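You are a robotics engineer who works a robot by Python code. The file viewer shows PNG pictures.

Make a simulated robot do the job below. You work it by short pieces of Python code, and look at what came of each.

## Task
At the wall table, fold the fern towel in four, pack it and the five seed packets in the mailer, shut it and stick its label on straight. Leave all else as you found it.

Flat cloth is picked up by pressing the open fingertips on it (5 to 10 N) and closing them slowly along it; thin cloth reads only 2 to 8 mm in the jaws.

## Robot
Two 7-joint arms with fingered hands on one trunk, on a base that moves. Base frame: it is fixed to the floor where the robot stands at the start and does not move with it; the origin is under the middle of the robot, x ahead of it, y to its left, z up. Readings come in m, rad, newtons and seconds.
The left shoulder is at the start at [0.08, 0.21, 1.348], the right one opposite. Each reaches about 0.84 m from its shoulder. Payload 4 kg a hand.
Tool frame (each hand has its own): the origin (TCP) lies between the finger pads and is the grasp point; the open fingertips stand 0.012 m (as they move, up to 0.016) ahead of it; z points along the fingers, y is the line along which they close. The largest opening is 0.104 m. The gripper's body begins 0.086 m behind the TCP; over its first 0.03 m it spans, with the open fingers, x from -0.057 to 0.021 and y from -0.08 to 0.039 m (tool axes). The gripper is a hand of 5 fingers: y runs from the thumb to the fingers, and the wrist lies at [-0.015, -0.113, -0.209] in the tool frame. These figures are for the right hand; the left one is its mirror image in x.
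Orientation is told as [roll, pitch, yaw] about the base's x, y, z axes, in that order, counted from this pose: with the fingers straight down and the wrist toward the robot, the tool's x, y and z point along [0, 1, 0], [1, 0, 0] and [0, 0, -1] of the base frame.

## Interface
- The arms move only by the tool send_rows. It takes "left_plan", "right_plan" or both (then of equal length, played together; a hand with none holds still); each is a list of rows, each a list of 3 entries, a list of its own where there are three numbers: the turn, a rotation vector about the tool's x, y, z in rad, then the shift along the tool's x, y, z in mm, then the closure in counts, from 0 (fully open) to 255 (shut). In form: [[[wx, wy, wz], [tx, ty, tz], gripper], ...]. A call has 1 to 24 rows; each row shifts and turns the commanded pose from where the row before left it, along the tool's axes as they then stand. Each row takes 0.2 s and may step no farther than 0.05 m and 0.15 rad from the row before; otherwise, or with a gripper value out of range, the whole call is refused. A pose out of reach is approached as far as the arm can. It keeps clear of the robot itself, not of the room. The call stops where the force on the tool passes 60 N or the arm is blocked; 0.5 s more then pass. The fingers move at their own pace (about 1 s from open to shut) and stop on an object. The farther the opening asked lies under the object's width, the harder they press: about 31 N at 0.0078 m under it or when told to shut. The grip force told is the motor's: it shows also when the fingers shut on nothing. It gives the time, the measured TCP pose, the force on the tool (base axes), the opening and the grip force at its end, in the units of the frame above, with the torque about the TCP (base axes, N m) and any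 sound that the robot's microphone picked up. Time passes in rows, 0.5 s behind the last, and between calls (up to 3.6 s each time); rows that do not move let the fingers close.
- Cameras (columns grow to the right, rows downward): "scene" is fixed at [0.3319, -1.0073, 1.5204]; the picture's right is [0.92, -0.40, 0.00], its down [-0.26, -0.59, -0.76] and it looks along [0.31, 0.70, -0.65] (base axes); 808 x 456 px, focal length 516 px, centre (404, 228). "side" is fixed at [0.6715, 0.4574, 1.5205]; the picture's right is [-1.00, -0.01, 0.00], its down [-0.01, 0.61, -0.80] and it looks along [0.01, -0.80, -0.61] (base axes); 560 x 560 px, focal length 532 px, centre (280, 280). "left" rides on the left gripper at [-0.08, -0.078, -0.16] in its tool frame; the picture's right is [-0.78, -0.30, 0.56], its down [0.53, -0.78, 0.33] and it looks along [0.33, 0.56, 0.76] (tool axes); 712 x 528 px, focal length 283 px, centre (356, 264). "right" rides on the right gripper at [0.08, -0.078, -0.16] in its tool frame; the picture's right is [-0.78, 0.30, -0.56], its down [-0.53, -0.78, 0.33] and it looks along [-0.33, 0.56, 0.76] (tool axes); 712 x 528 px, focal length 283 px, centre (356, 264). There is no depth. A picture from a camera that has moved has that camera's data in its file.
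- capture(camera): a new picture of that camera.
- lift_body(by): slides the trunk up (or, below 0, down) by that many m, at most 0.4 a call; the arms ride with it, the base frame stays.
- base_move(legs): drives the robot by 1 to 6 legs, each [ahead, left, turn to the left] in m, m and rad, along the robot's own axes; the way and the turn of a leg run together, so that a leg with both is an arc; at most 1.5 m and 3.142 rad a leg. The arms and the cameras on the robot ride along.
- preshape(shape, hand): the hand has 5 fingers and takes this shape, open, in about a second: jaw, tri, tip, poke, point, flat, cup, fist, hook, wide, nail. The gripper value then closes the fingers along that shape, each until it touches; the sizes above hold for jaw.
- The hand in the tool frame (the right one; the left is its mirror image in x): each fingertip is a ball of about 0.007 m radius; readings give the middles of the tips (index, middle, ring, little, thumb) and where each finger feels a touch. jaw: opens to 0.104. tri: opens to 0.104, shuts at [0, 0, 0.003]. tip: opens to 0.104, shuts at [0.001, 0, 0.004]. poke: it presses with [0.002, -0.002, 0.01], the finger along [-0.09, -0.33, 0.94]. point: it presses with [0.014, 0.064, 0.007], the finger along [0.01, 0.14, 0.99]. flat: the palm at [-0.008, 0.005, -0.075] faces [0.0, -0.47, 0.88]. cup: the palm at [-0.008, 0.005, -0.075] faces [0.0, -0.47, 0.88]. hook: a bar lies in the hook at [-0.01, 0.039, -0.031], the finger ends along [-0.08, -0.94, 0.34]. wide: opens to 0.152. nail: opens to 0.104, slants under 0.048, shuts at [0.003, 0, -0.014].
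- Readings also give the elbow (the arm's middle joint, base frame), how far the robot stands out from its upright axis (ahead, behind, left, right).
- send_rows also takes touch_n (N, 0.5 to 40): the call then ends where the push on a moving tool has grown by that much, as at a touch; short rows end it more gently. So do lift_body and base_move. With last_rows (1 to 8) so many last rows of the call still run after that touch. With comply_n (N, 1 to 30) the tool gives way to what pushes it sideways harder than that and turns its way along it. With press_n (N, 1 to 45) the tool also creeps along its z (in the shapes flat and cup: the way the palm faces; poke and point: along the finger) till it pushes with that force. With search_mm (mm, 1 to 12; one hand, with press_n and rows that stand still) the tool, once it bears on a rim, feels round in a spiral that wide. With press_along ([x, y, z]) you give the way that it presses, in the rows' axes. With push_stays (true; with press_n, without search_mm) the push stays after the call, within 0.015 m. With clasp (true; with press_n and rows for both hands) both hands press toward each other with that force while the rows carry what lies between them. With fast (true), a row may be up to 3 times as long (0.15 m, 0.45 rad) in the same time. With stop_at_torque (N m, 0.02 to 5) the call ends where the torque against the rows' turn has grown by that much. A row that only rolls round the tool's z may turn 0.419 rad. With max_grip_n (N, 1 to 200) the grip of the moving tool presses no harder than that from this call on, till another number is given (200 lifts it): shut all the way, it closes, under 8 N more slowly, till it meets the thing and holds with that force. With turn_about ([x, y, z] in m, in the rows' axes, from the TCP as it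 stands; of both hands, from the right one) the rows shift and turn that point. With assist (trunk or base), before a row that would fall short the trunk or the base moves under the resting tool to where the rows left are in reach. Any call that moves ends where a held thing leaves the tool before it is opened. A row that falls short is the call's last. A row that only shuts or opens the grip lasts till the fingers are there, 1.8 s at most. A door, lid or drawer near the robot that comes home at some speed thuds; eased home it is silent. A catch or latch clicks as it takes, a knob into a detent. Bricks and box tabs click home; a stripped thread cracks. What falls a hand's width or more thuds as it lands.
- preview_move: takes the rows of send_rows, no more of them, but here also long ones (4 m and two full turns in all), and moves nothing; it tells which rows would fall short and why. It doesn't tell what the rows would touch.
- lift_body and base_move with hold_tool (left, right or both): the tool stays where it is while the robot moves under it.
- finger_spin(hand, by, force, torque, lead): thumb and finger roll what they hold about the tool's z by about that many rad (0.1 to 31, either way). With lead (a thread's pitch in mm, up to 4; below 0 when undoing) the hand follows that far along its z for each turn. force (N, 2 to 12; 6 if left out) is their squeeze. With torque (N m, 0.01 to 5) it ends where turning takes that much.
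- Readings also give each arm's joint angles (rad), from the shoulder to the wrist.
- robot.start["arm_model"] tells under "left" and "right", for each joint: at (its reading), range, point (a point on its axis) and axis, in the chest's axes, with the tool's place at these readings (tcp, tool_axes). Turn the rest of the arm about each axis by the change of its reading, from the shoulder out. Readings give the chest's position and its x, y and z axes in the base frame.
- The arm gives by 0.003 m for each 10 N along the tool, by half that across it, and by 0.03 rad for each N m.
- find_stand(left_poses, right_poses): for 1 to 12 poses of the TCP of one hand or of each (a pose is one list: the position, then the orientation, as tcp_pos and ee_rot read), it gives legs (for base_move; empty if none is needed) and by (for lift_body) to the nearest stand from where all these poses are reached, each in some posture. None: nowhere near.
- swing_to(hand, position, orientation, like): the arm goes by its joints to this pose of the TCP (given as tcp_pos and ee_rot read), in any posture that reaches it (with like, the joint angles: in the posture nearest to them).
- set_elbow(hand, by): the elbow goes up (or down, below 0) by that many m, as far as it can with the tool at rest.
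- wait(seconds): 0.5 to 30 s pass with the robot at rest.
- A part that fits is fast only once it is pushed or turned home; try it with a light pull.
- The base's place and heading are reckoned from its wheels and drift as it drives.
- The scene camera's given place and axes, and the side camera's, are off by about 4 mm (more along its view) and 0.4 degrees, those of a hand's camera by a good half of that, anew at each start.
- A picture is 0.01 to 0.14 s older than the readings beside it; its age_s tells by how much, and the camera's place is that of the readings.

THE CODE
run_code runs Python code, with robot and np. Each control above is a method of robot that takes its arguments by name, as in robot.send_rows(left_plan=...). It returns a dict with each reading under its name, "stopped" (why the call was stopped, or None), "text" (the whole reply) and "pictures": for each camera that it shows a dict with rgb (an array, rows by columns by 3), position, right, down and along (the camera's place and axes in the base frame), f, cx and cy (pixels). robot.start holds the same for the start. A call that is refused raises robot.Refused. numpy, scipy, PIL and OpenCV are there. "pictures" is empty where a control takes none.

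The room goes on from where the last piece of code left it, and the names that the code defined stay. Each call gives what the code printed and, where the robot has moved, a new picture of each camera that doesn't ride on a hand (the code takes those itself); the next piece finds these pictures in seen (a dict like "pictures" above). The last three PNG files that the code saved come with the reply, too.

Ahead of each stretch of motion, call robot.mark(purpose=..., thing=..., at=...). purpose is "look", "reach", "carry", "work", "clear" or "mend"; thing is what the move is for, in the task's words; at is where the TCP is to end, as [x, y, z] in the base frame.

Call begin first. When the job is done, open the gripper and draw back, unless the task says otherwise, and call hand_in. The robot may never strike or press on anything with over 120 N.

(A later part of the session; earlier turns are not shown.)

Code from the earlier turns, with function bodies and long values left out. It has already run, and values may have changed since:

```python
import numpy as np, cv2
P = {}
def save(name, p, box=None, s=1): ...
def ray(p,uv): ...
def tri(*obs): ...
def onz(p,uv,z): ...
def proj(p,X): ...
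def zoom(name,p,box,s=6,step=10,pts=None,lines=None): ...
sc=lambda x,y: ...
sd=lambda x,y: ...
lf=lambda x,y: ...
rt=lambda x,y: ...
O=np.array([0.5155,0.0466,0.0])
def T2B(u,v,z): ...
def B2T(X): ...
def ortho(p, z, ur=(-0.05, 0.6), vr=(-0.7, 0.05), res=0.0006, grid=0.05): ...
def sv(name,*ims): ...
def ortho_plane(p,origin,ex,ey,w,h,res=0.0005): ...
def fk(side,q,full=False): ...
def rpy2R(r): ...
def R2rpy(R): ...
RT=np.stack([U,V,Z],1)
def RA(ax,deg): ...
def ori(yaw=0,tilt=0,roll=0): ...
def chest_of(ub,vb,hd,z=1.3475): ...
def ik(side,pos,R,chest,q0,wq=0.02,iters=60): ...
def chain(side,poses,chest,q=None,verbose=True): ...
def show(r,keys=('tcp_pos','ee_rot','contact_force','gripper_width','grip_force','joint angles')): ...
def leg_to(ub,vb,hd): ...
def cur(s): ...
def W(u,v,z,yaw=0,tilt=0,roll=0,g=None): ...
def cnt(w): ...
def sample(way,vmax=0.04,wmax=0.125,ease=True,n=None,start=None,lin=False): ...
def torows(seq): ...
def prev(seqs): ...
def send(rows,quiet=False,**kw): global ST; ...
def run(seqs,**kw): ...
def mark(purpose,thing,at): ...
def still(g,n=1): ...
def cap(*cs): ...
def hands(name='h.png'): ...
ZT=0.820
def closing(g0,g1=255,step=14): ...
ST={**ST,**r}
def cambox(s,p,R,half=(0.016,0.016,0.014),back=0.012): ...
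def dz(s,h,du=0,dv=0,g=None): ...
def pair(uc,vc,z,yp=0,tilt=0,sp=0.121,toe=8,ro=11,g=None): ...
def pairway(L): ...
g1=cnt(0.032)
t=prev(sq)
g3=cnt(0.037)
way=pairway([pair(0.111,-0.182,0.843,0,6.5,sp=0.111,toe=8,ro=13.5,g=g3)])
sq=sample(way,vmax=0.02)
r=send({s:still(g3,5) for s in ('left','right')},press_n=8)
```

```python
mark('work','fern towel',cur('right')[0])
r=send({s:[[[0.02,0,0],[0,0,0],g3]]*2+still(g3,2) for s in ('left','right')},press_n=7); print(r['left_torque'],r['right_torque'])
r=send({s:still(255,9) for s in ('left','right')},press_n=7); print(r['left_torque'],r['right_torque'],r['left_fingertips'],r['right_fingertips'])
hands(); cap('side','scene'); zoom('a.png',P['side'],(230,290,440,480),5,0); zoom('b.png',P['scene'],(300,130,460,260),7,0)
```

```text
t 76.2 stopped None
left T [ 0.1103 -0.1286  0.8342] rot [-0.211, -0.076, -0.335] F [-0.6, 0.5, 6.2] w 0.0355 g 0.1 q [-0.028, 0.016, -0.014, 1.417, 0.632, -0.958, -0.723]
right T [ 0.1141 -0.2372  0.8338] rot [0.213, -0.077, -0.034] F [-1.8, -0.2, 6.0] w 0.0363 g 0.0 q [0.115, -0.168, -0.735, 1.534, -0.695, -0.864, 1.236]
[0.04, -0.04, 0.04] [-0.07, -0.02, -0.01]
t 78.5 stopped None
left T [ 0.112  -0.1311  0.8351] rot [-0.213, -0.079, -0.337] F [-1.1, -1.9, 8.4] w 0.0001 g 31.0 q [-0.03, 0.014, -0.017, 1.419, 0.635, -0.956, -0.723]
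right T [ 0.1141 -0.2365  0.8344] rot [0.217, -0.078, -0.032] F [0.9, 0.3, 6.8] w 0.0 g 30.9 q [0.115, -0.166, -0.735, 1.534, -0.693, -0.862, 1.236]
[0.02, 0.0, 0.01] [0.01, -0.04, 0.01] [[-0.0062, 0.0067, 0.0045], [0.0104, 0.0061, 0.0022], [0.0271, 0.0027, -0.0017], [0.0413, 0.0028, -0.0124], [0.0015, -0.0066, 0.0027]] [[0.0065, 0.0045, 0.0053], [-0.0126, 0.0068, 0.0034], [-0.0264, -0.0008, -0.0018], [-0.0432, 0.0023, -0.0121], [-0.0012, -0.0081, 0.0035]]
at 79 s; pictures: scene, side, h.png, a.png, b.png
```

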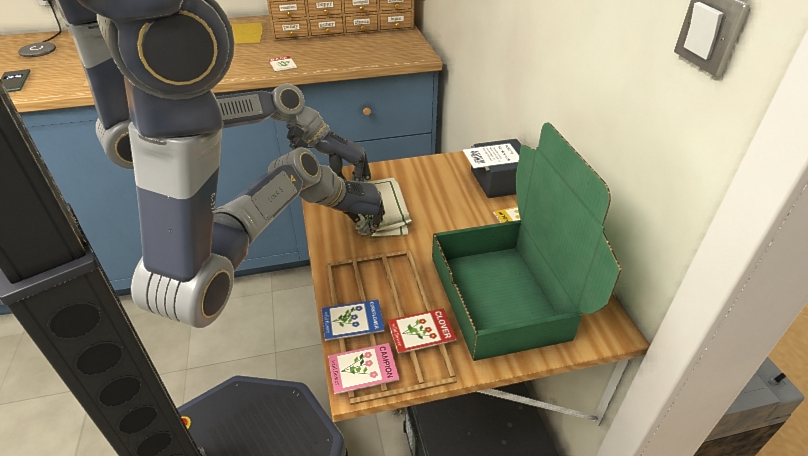

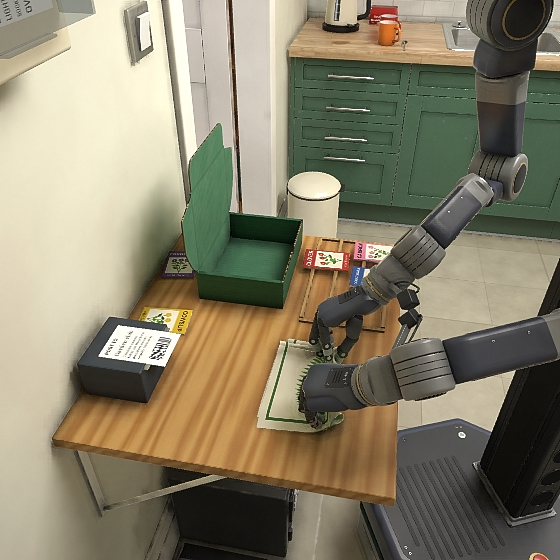

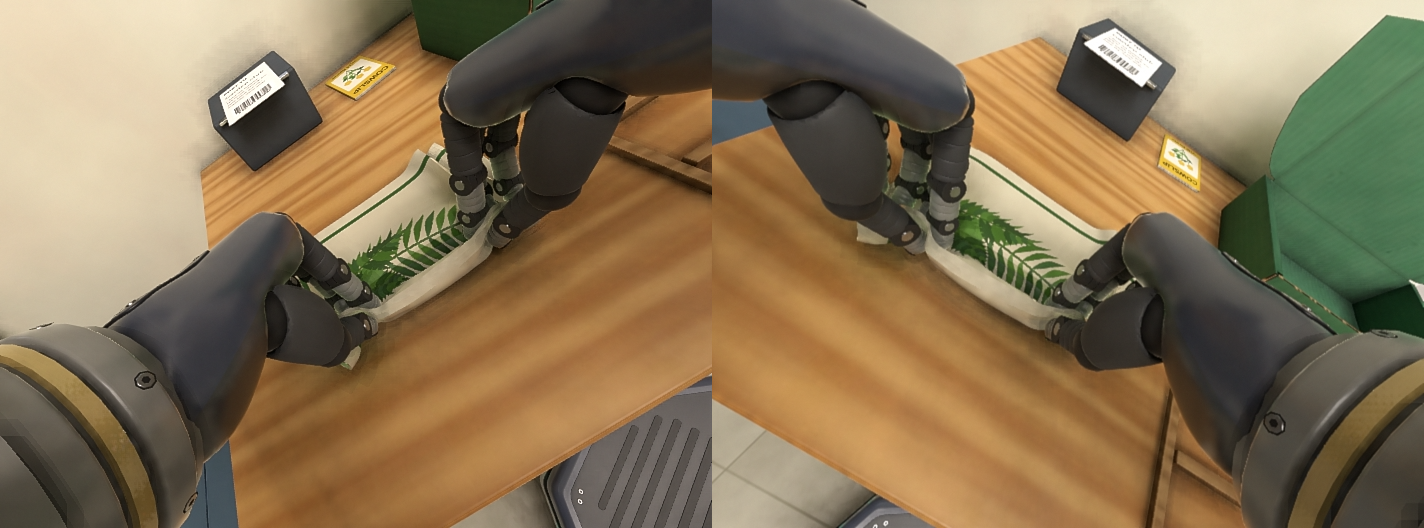

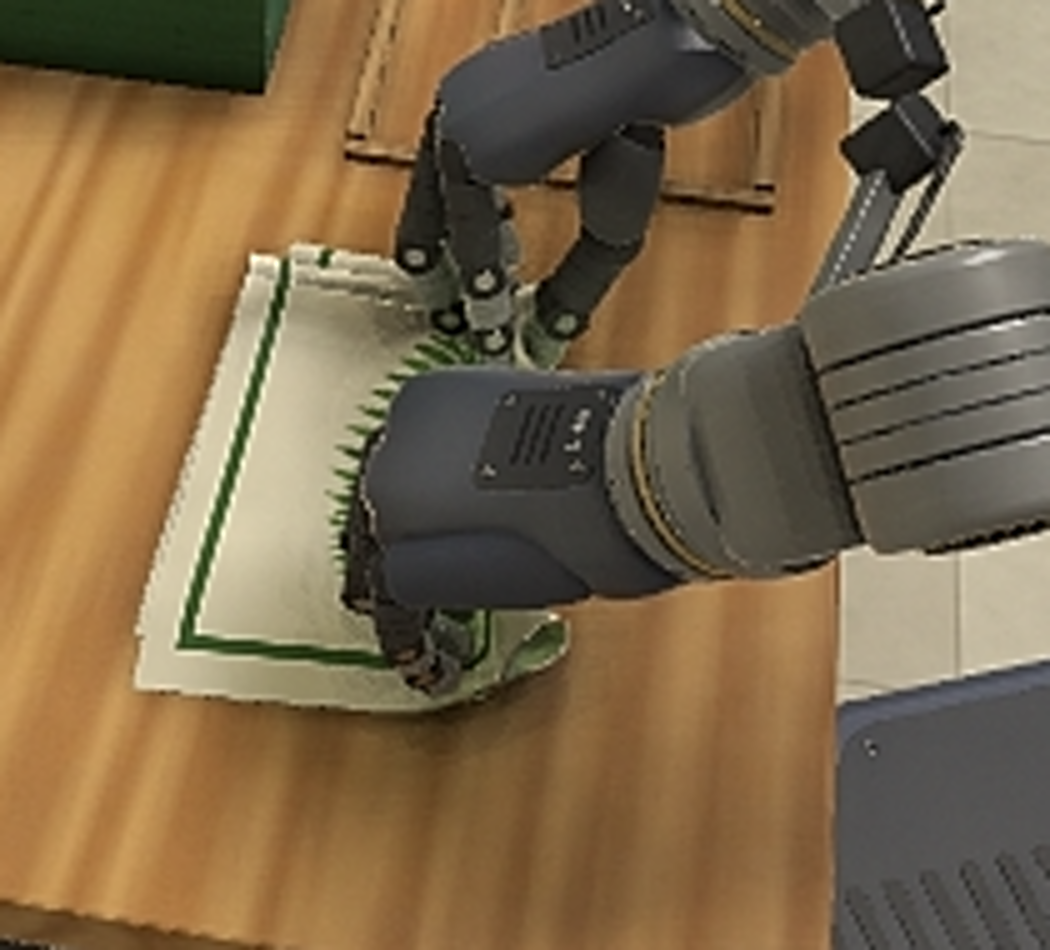

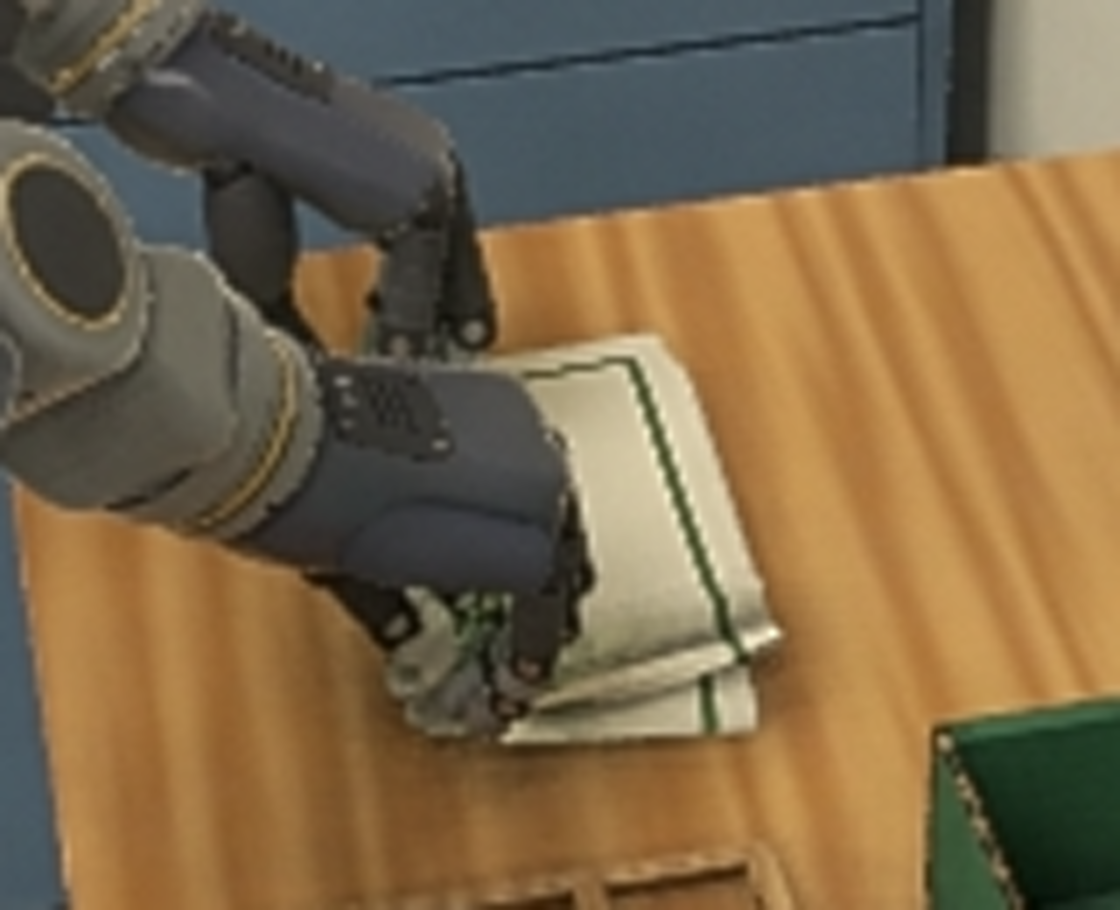

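```python
def handsph(s,w=0.0):
    h=w/2; S=[]
    for x0,x1,z0,y1 in [(0.006,0.012,0.004,0.024),(-0.011,-0.008,0.004,0.030),(-0.027,-0.028,0,0.025),(-0.043,-0.047,-0.012,0.016)]:
        tip=np.array([x0,0.007+h,z0]); mcp=np.array([x1,y1,z0*0.5-0.07])
        pip=np.array([(x0+x1)/2,y1+0.008+h*0.5,z0-0.031-0.1*h]); dip=(tip+pip)/2+[0,0.002,0.004]
        S+=[(*tip,0.007),(*dip,0.008),(*pip,0.009),(*(pip+mcp)/2,0.009),(*mcp,0.011)]
    S+=[(0,-0.008-h,0.003,0.007),(0,-0.021-h*0.8,-0.015,0.009),(0,-0.034-h*0.4,-0.042,0.013),(0,-0.034-h*0.15,-0.065,0.016),(0,-0.033,-0.088,0.017)]
    for x in(-0.044,-0.015,0.01): S+=[(x,0.0,-0.088,0.014),(x*0.9,-0.022,-0.103,0.015)]
    S+=[(-0.015,-0.05,-0.125,0.036),(-0.015,-0.071,-0.153,0.04),(-0.015,-0.113,-0.209,0.055),(0.085,-0.086,-0.171,0.019),(0.05,-0.08,-0.16,0.008)]
    S=np.array(S)
    if s=='left': S[:,0]*=-1
    return S
BX=dict(u0=0.230,u1=0.404,v0=-0.611,v1=-0.369,zr=0.890)
def obstacles(lid=True):
    b=BX; o={'front':((b['u0'],b['v0'],ZT),(b['u0']+0.003,b['v1'],b['zr'])),'back':((b['u1']-0.003,b['v0'],ZT),(b['u1'],b['v1'],b['zr'])),
     'lwall':((b['u0'],b['v1']-0.011,ZT),(b['u1'],b['v1'],b['zr'])),'rwall':((b['u0'],b['v0'],ZT),(b['u1'],b['v0']+0.011,b['zr'])),
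     'printer':((0.405,-0.208,ZT),(0.515,-0.088,0.896)),'label':((0.372,-0.19,0.894),(0.49,-0.11,0.898)),'wall':((0.524,-0.7,0),(0.7,0.5,2)),'table':((0,-0.657,ZT-0.02),(0.524,0,ZT))}
    if lid: o['lid']=((b['u1']-0.003,b['v0']+0.01,b['zr']),(b['u1'],b['v1']-0.01,1.116)); o['dust']=((b['u1']-0.003,b['v0']-0.045,0.91),(b['u1'],b['v1']+0.045,1.045))
    return o
def clear(s,p,R,w=0.0,obs=None,S=None):
    S=handsph(s,w) if S is None else S; obs=obs or obstacles()
    C=(p+S[:,:3]@R.T-O)@RT; out={}
    for k,(lo,hi) in obs.items():
        d=np.linalg.norm(np.maximum(0,np.maximum(np.array(lo)-C,C-np.array(hi))),axis=1)-S[:,3]
        out[k]=(round(float(d.min()),3),int(d.argmin()))
    return out
def hh(L,Rr,w=0):
    a=handsph('left',w);b=handsph('right',w)
    A=L[0]+a[:,:3]@L[1].T;B=Rr[0]+b[:,:3]@Rr[1].T
    return round(float((np.linalg.norm(A[:,None]-B[None],axis=2)-a[:,3][:,None]-b[:,3][None]).min()),3)
print('now hand-hand',hh(cur('left'),cur('right')))
for args in [(0.365,0.955,20,13.5,8),(0.365,0.955,20,6,22),(0.32,0.92,5,5,25),(0.28,0.88,-15,4,26),(0.268,0.855,-22,4,26),(0.268,0.855,-22,0,32),(0.268,0.85,-25,7,20),(0.268,0.85,-25,13.5,8)]:
    u,z,t,ro,toe=args; L,Rr,=pair(u,-0.49,z,0,t,sp=0.106,toe=toe,ro=ro)
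    print(args,'hh',hh(L,Rr),hh(L,Rr,0.025),{k:v for k,v in clear('right',Rr[0],Rr[1],0.02).items() if v[0]<0.025})
TL=[(0.36,-0.437,1.04,-10,15),(0.268,-0.437,0.855,-26,-22),(0.35,-0.33,0.95,-60,0),(0.44,-0.285,0.832,-85,0),(0.45,-0.38,0.84,-65,0),(0.31,-0.44,0.87,-90,0)]
TR=[(0.36,-0.543,1.04,10,15),(0.268,-0.543,0.855,26,-22),(0.165,-0.54,0.9,60,0),(0.165,-0.54,0.84,90,0),(0.055,-0.49,0.84,90,0),(0.055,-0.59,0.84,90,0),(0.15,-0.55,0.94,90,0),(0.31,-0.54,0.87,90,0)]
for ub,vb,hd,zc in [(-0.22,-0.45,0,1.3475),(-0.18,-0.45,0,1.3475),(-0.18,-0.45,0,1.27),(-0.18,-0.45,-10,1.3475),(-0.18,-0.40,-10,1.3475),(-0.15,-0.45,-10,1.3475),(-0.18,-0.5,-10,1.3)]:
    ch=chest_of(ub,vb,hd,zc)
    a=chain('left',TL,ch,q=np.array([0,0.5,0,1.4,0.3,-1.2,-0.3]),verbose=False); b=chain('right',TR,ch,q=np.array([0,0.5,0,1.4,0.3,-1.2,-0.3]),verbose=False)
    f=lambda o:' '.join('%.2f'%(m if e<0.002 else -e) for e,m in o)
    print(ub,vb,hd,zc,'| L',f(a),'| R',f(b))
```

```text
now hand-hand 0.006
(0.365, 0.955, 20, 13.5, 8) hh 0.007 0.007 {'lid': (-0.007, 7), 'dust': (-0.007, 7)}
(0.365, 0.955, 20, 6, 22) hh 0.009 0.009 {'lid': (-0.007, 12), 'dust': (-0.007, 12)}
(0.32, 0.92, 5, 5, 25) hh 0.014 0.014 {}
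(0.28, 0.88, -15, 4, 26) hh 0.012 0.012 {'front': (0.019, 21), 'rwall': (0.018, 15)}
(0.268, 0.855, -22, 4, 26) hh 0.012 0.012 {'front': (0.008, 21), 'rwall': (0.013, 18), 'table': (0.016, 10)}
(0.268, 0.855, -22, 0, 32) hh 0.015 0.015 {'front': (0.009, 21), 'rwall': (0.021, 18), 'table': (0.017, 5)}
(0.268, 0.85, -25, 7, 20) hh 0.007 0.007 {'front': (0.008, 21), 'rwall': (0.002, 19), 'table': (0.009, 10)}
(0.268, 0.85, -25, 13.5, 8) hh 0.007 0.007 {'front': (0.007, 21), 'rwall': (-0.007, 18), 'table': (0.009, 10)}
-0.22 -0.45 0 1.3475 | L 0.88 0.71 0.62 -0.44 -0.26 0.70 | R 0.88 0.67 0.65 0.50 0.65 0.44 0.20 0.56
-0.18 -0.45 0 1.3475 | L 0.83 0.67 0.56 -0.33 0.02 0.67 | R 0.76 0.64 0.68 0.50 0.73 0.56 0.20 0.43
-0.18 -0.45 0 1.27 | L 0.58 0.42 0.39 0.07 0.54 0.56 | R 0.58 0.39 0.43 0.29 0.51 0.37 -0.02 0.32
-0.18 -0.45 -10 1.3475 | L 0.72 0.63 0.47 -0.06 0.51 0.60 | R 0.88 0.68 0.67 0.53 0.66 0.45 0.23 0.58
-0.18 -0.4 -10 1.3475 | L 0.78 0.65 0.54 0.06 0.47 0.68 | R 0.87 0.66 0.57 0.43 0.54 0.33 0.13 0.52
-0.15 -0.45 -10 1.3475 | L 0.63 0.62 0.44 0.40 0.73 0.58 | R 0.80 0.65 0.69 0.52 0.72 0.54 0.22 0.49
-0.18 -0.5 -10 1.3 | L 0.59 0.46 0.31 0.23 0.71 0.47 | R 0.73 0.55 0.61 0.51 0.64 0.44 0.23 0.59
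at 79 s; pictures: none, as the robot has not moved
```

```python
way=pairway([pair(0.135,-0.18,0.89,2,6,sp=0.107,toe=9,ro=13),pair(0.155,-0.18,0.97,14,10,sp=0.106,toe=15,ro=10),pair(0.157,-0.18,1.045,29.6,12,sp=0.106,toe=20,ro=7)])
sq=sample(way,vmax=0.025); t=prev(sq); print([hh(a,b) for a,b in zip(sq['left'],sq['right'])])
if t.startswith('every row'):
    mark('carry','fern towel',T2B(0.3,-0.54,1.045))
    r=run(sq); hands()
    cap('side','scene');zoom('a.png',P['side'],(200,200,450,450),4,0); zoom('b.png',P['scene'],(300,60,500,230),5,0)
```

```text
preview 12 rows: every row is in reach
[0.006, 0.006, 0.008, 0.008, 0.008, 0.008, 0.008, 0.008, 0.008, 0.008, 0.008, 0.007, 0.007]
t 81.8 stopped None
left T [ 0.1296 -0.134   1.0418] rot [-0.058, -0.19, -0.017] F [0.8, -4.8, -0.3] w 0.0001 g 31.4 q [-0.183, 0.082, -0.141, 2.054, 0.01, -1.295, 0.079]
right T [ 0.1823 -0.2254  1.0412] rot [0.051, -0.193, 0.696] F [-1.6, 4.6, 0.1] w 0.0 g 30.9 q [0.187, 0.176, -0.552, 1.976, 0.175, -1.285, -0.009]
at 84 s; pictures: scene, side, h.png, a.png, b.png
```

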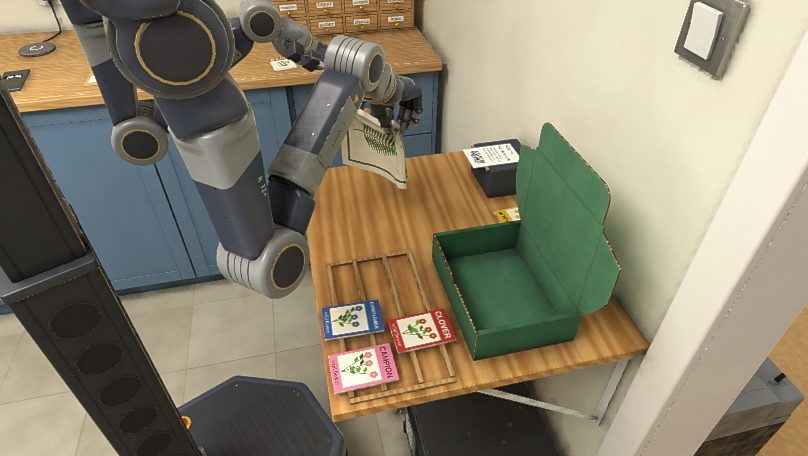

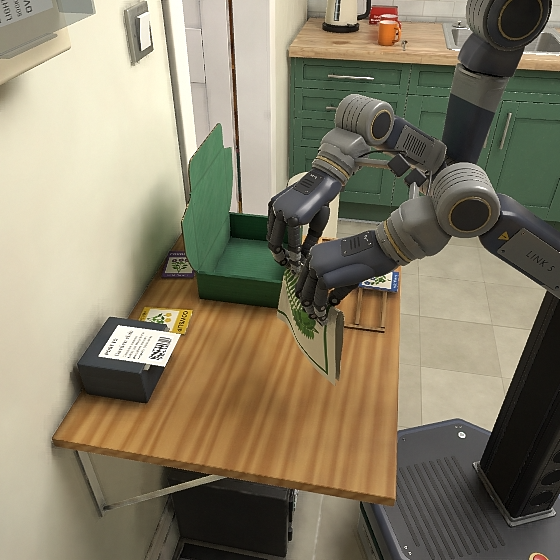

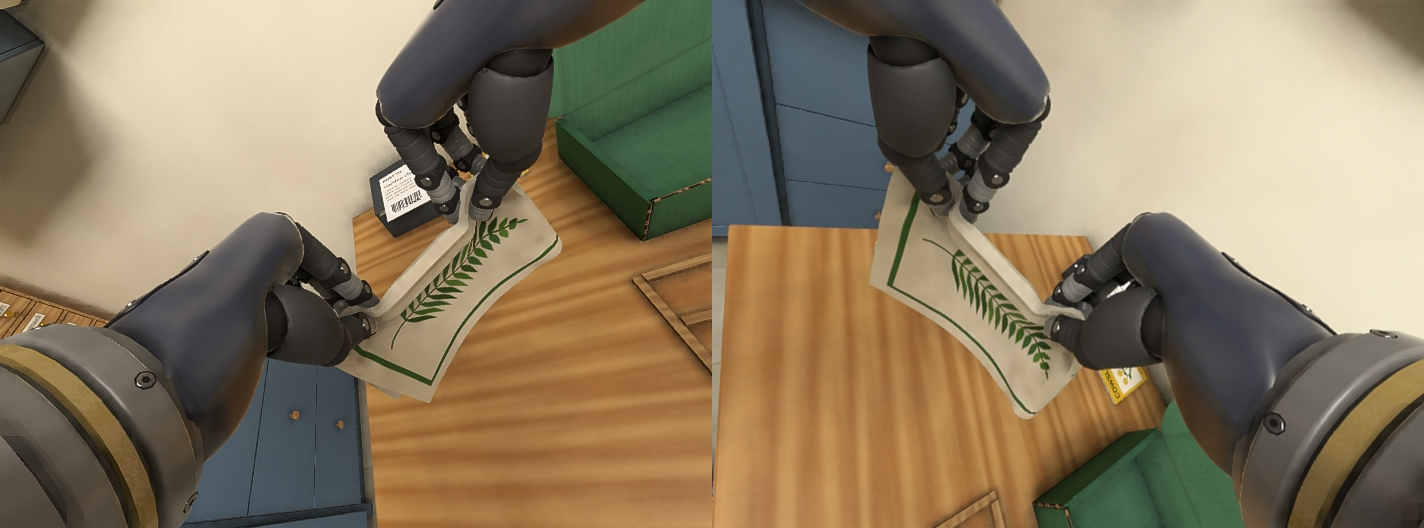

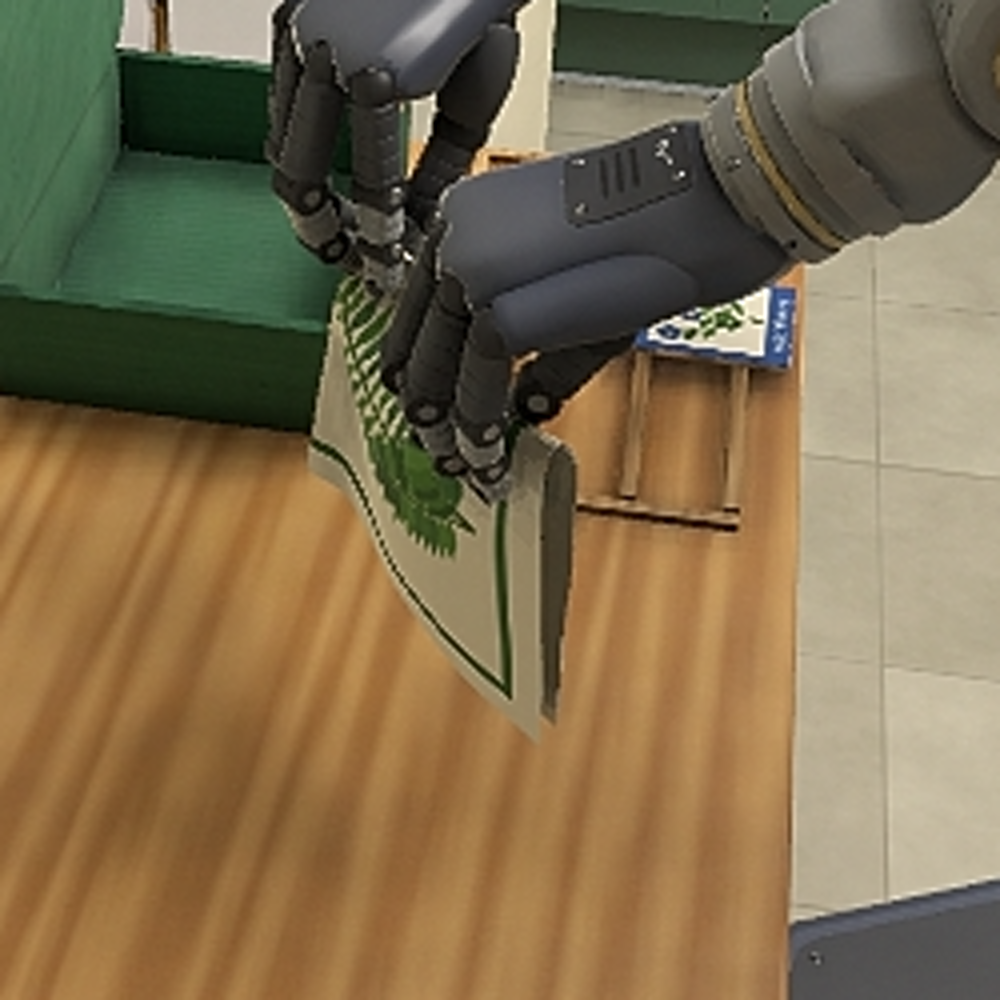

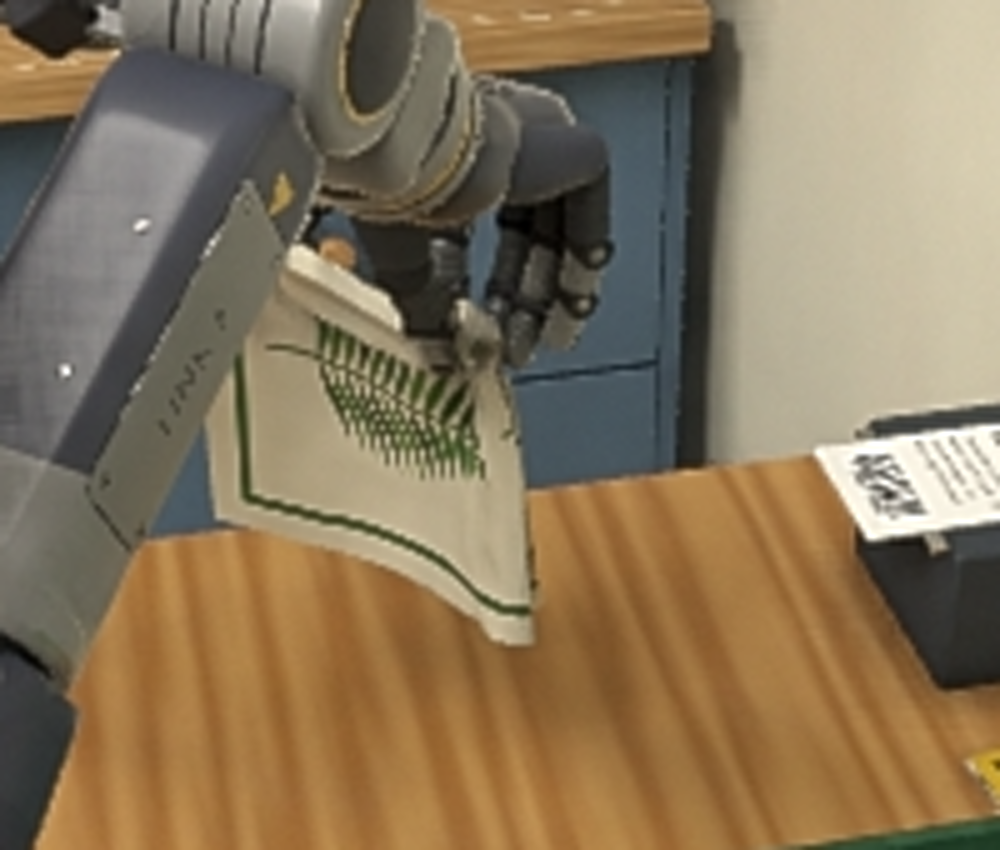

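```python
leg=leg_to(-0.15,-0.46,-5); print(leg)
mark('carry','fern towel',T2B(0.305,-0.54,1.042))
r=robot.base_move(legs=[leg]); ST={**ST,**r}; show(r); print(r['robot x, y, heading'],B2T([*r['robot x, y, heading'][:2],0]),r['chest position'])
cap('left','right','side','scene')
sv('h.png',P['left']['rgb'],P['right']['rgb'])
sv('a.png',*[ortho(P[c],0.89,(0.15,0.45),(-0.7,-0.3),0.0006) for c in ('left','right')])
sv('b.png',*[ortho(P[c],ZT+0.014,(-0.02,0.55),(-0.7,-0.2),0.0008) for c in ('left','right')])
```

```text
[0.09239459191313698, -0.0914345934144075, -0.5167807048071267]
t 86.9 stopped None
left T [ 0.3097 -0.4335  1.0402] rot [-0.054, -0.195, -0.529] F [-1.7, -4.8, -0.3] w 0.0001 g 31.4 q [-0.185, 0.079, -0.145, 2.056, 0.002, -1.29, 0.084]
right T [ 0.3103 -0.5385  1.0414] rot [0.053, -0.192, 0.181] F [1.3, 4.2, 0.3] w 0.0 g 31.2 q [0.187, 0.176, -0.55, 1.976, 0.178, -1.285, -0.012]
[0.2842, -0.3759, -0.272] [-0.1512 -0.4573  0.    ] [0.2869, -0.3801, 1.3474]
at 88 s; pictures: scene, side, h.png, a.png, b.png
```

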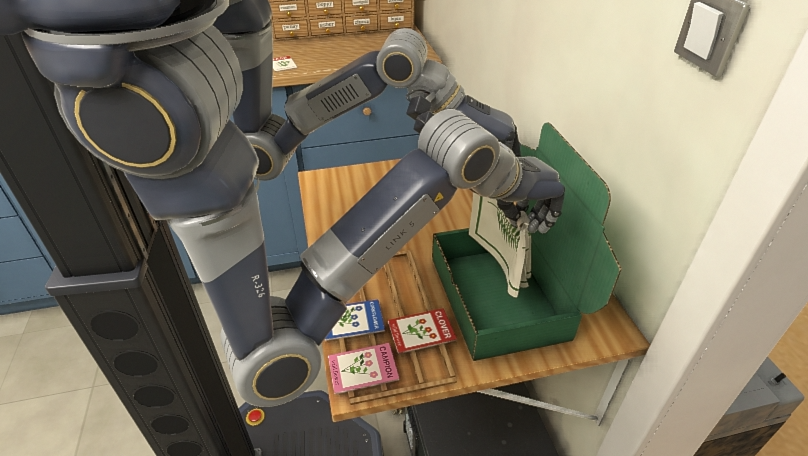

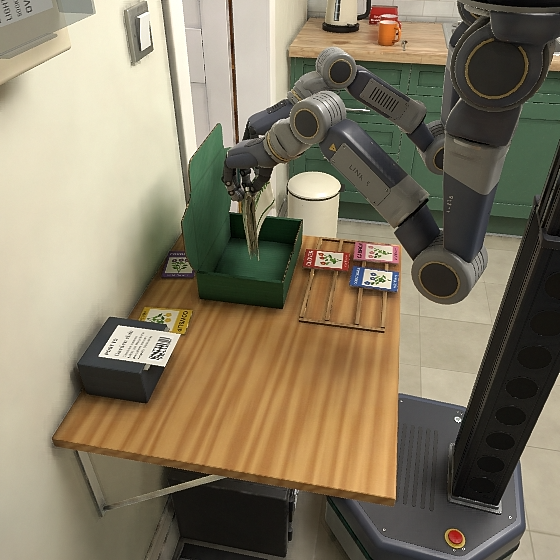

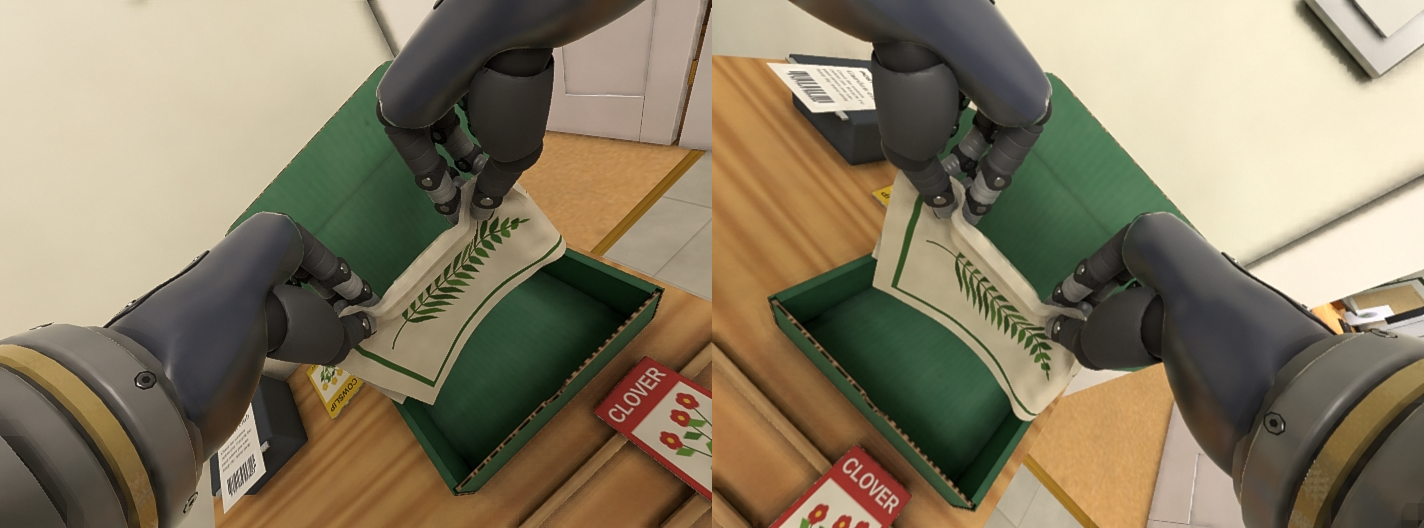

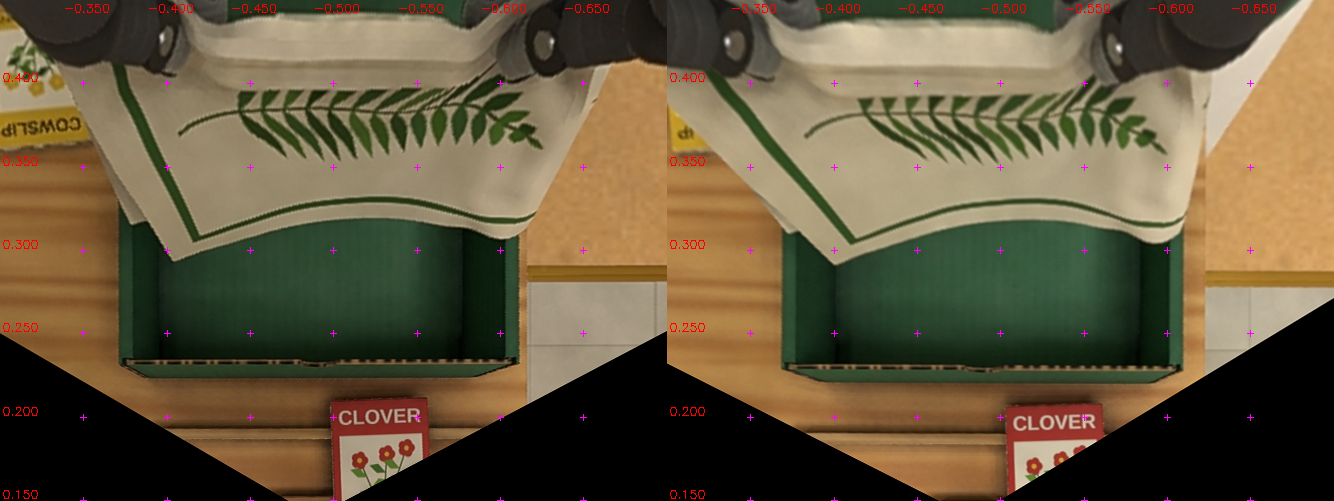

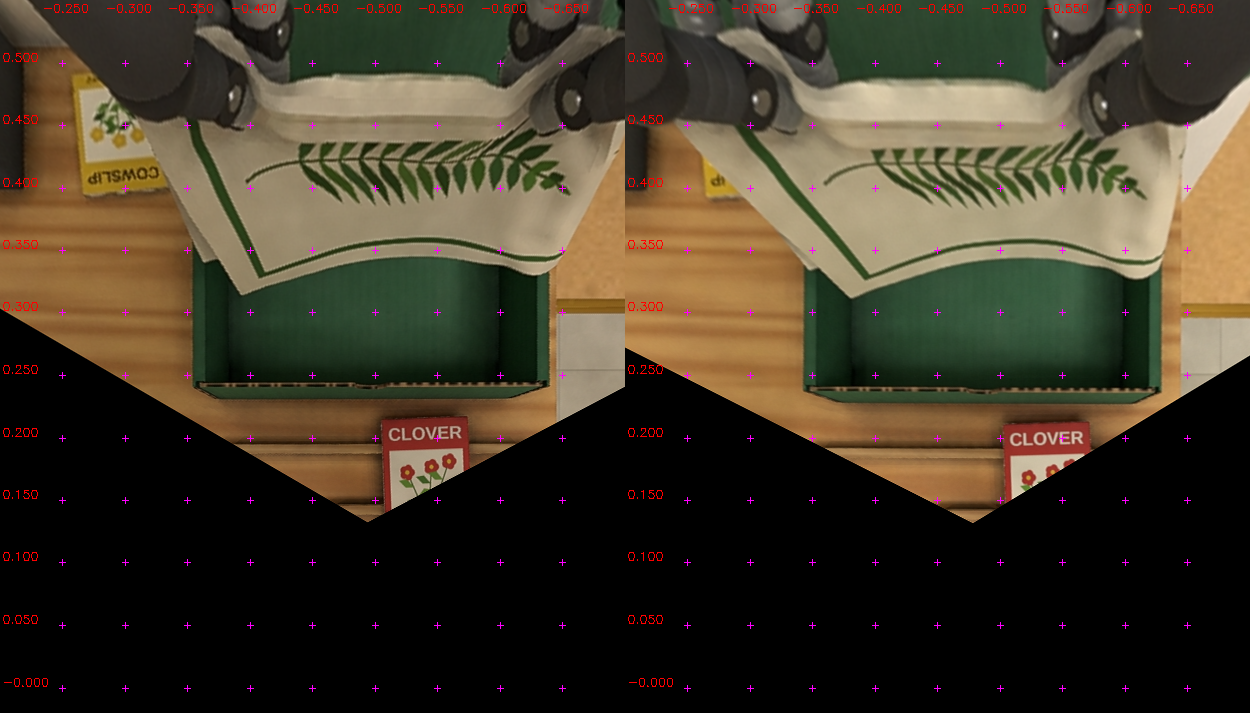

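```python
for args in [(0.355,0.853,20,4,26),(0.355,0.853,10,4,26),(0.355,0.853,15,2,28),(0.35,0.853,5,4,26),(0.36,0.86,25,2,28),(0.357,0.853,15,6,22)]:
    u,z,t,ro,toe=args; L,Rr,=pair(u,-0.485,z,0,t,sp=0.104,toe=toe,ro=ro)
    print(args,'hh',hh(L,Rr),hh(L,Rr,0.02),'R',{k:v for k,v in clear('right',Rr[0],Rr[1],0.02).items() if v[0]<0.02},'L',{k:v for k,v in clear('left',L[0],L[1],0.02).items() if v[0]<0.02})
way=pairway([pair(0.298,-0.485,1.0,0,11,sp=0.1035,toe=21,ro=7),pair(0.275,-0.485,0.965,0,8,sp=0.103,toe=22,ro=6.5),pair(0.277,-0.485,0.943,0,6,sp=0.103,toe=23,ro=6)])
sq=sample(way,vmax=0.02); t=prev(sq); print([hh(a,b) for a,b in zip(sq['left'],sq['right'])])
if t.startswith('every row'):
    mark('carry','fern towel',T2B(0.355,-0.537,0.853))
    r=run(sq); hands()
    cap('side','scene');zoom('a.png',P['side'],(170,150,350,330),5,0); zoom('b.png',P['scene'],(410,190,610,380),5,0)
```

```text
(0.355, 0.853, 20, 4, 26) hh 0.01 0.01 R {'back': (0.005, 11), 'table': (0.018, 20), 'lid': (0.003, 12), 'dust': (0.007, 17)} L {'back': (0.005, 11), 'lwall': (0.014, 15), 'table': (0.018, 20), 'lid': (0.003, 12), 'dust': (0.007, 17)}
(0.355, 0.853, 10, 4, 26) hh 0.01 0.01 R {'back': (-0.004, 12), 'lid': (-0.004, 12), 'dust': (0.002, 17)} L {'back': (-0.004, 12), 'lwall': (0.014, 15), 'lid': (-0.004, 12), 'dust': (0.002, 17)}
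(0.355, 0.853, 15, 2, 28) hh 0.007 0.007 R {'back': (0.001, 12), 'table': (0.019, 20), 'lid': (-0.0, 12), 'dust': (0.003, 17)} L {'back': (0.001, 12), 'lwall': (0.016, 15), 'table': (0.019, 20), 'lid': (-0.0, 12), 'dust': (0.003, 17)}
(0.35, 0.853, 5, 4, 26) hh 0.01 0.01 R {'back': (-0.002, 12), 'lid': (-0.002, 12), 'dust': (0.005, 18)} L {'back': (-0.002, 12), 'lwall': (0.014, 15), 'lid': (-0.002, 12), 'dust': (0.005, 18)}
(0.36, 0.86, 25, 2, 28) hh 0.007 0.007 R {'back': (0.002, 11), 'lid': (0.003, 12), 'dust': (0.003, 12)} L {'back': (0.002, 11), 'lwall': (0.016, 15), 'lid': (0.003, 12), 'dust': (0.003, 12)}
(0.357, 0.853, 15, 6, 22) hh 0.007 0.007 R {'back': (-0.002, 12), 'table': (0.019, 20), 'lid': (-0.003, 12), 'dust': (0.004, 17)} L {'back': (-0.002, 12), 'lwall': (0.011, 16), 'table': (0.019, 20), 'lid': (-0.003, 12), 'dust': (0.004, 17)}
preview 8 rows: every row is in reach
[0.007, 0.008, 0.008, 0.008, 0.009, 0.009, 0.009, 0.009, 0.009]
t 90.1 stopped None
left T [ 0.275  -0.4336  0.9443] rot [-0.072, -0.101, -0.584] F [-0.6, -2.9, 0.1] w 0.0001 g 30.7 q [-0.182, -0.112, -0.138, 1.911, 0.049, -1.052, 0.009]
right T [ 0.2768 -0.5361  0.9426] rot [0.066, -0.101, 0.223] F [-0.1, 2.3, 0.7] w 0.0 g 30.6 q [0.211, -0.031, -0.525, 1.834, 0.182, -1.082, -0.188]
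at 92 s; pictures: scene, side, h.png, a.png, b.png
```

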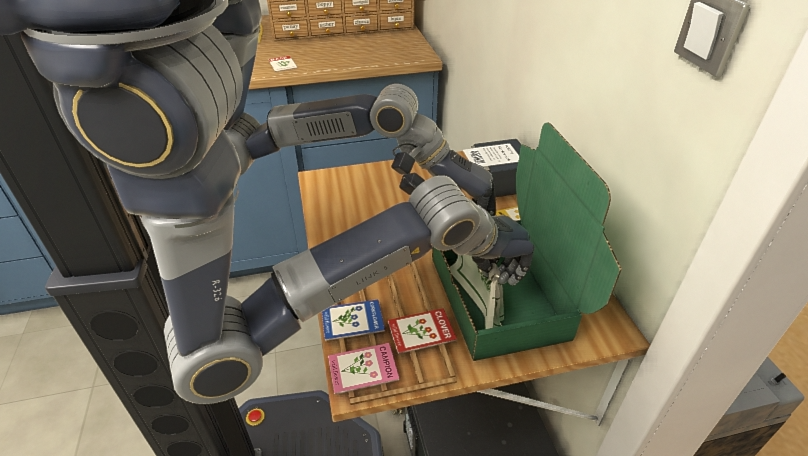

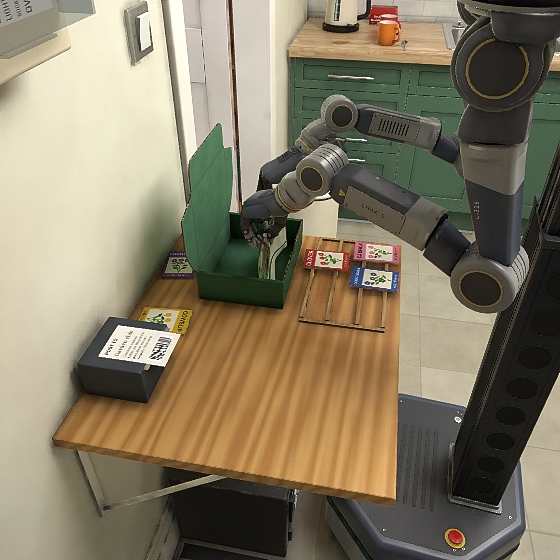

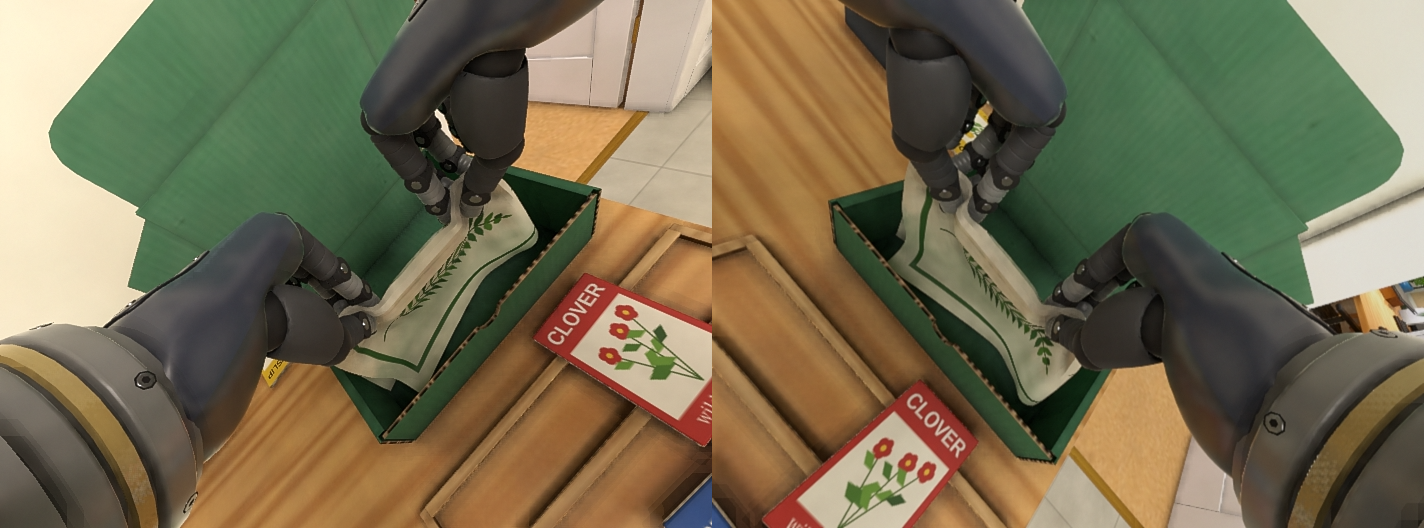

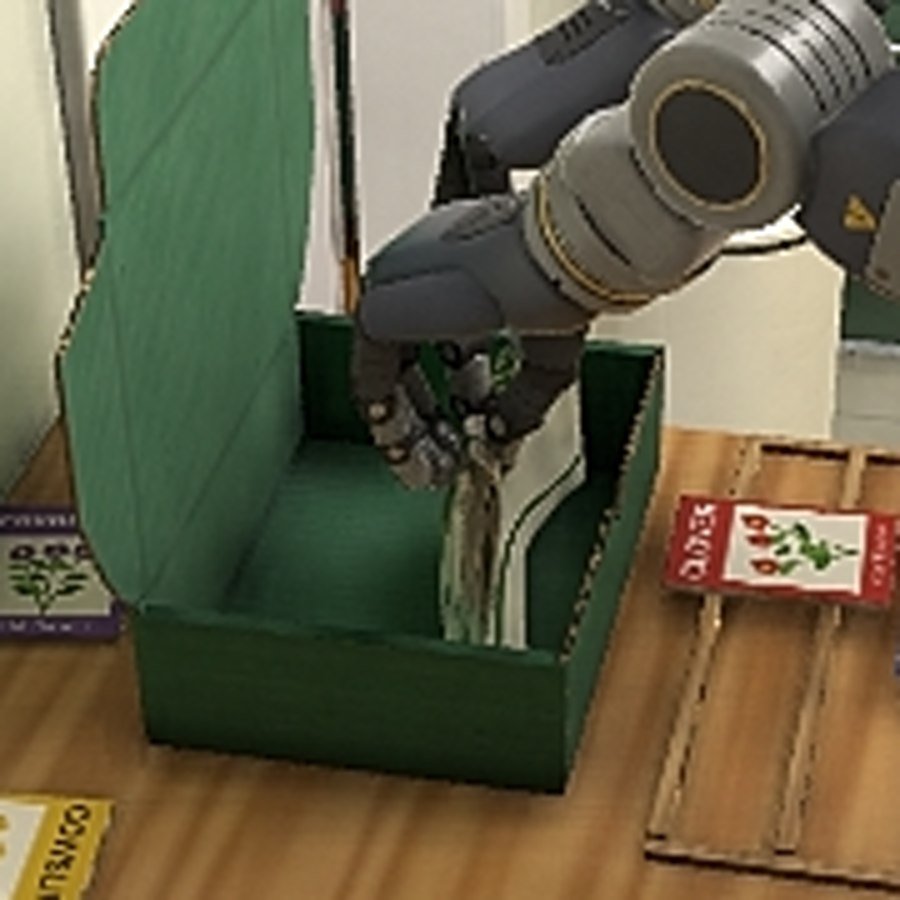

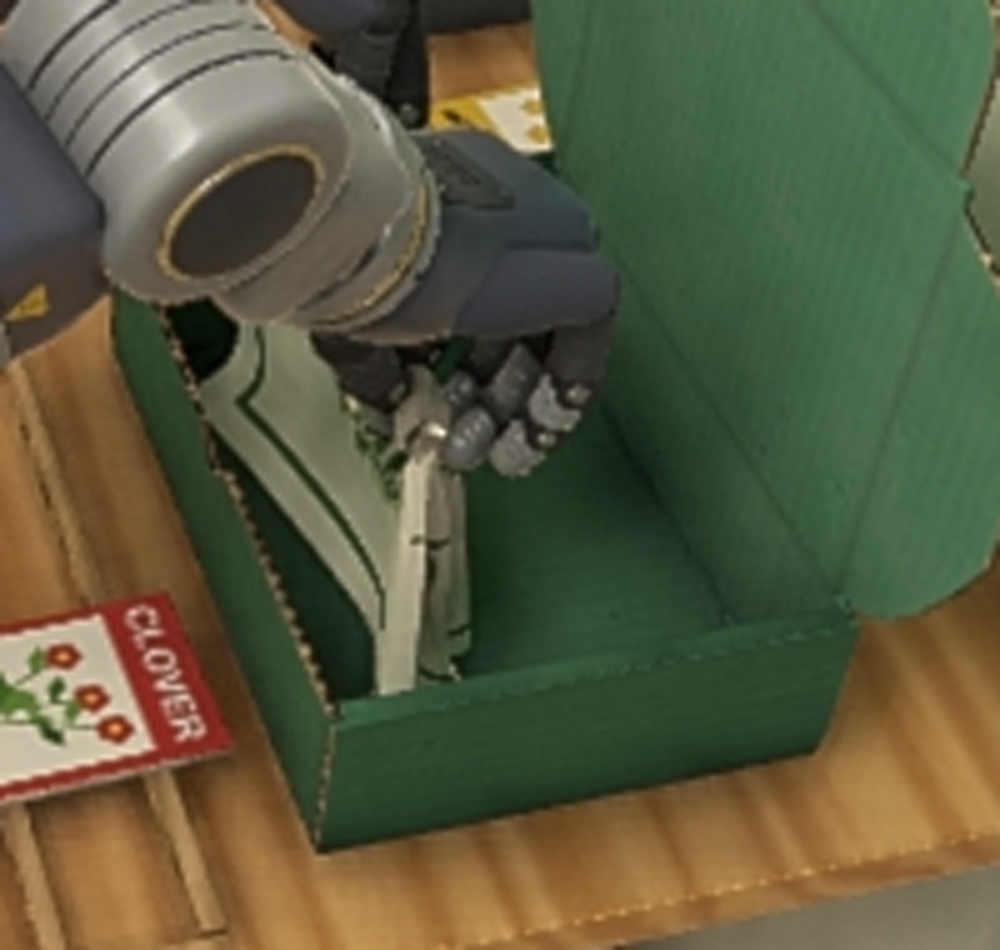

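```python
way=pairway([pair(0.291,-0.485,0.921,0,8,sp=0.103,toe=24,ro=5.5),pair(0.322,-0.485,0.892,0,14,sp=0.103,toe=25,ro=4.5),pair(0.353,-0.485,0.857,0,22,sp=0.103,toe=25,ro=4.5)])
sq=sample(way,vmax=0.014); t=prev(sq); print([hh(a,b) for a,b in zip(sq['left'],sq['right'])])
print([min(v[0] for v in clear('left',a[0],a[1]).values()) for a in sq['left']])
if t.startswith('every row'):
    r=run(sq); hands()
    cap('side','scene');zoom('a.png',P['side'],(170,150,350,330),5,0); zoom('b.png',P['scene'],(410,190,610,380),5,0)
```

```text
preview 11 rows: every row is in reach
[0.011, 0.011, 0.011, 0.01, 0.009, 0.009, 0.009, 0.008, 0.008, 0.008, 0.008, 0.008]
[0.054, 0.05, 0.043, 0.036, 0.03, 0.024, 0.018, 0.013, 0.01, 0.01, 0.01, 0.01]
t 95.1 stopped None
left T [ 0.3549 -0.4334  0.8576] rot [0.094, -0.341, -0.653] F [-0.6, -3.7, 0.0] w 0.0001 g 31.2 q [-0.173, -0.049, -0.117, 1.449, 0.0, -0.408, -0.115]
right T [ 0.3512 -0.5363  0.856 ] rot [-0.093, -0.336, 0.286] F [1.2, 4.2, 0.5] w 0.0 g 31.4 q [0.194, 0.024, -0.525, 1.379, 0.284, -0.429, -0.431]
at 97 s; pictures: scene, side, h.png, a.png, b.png
```

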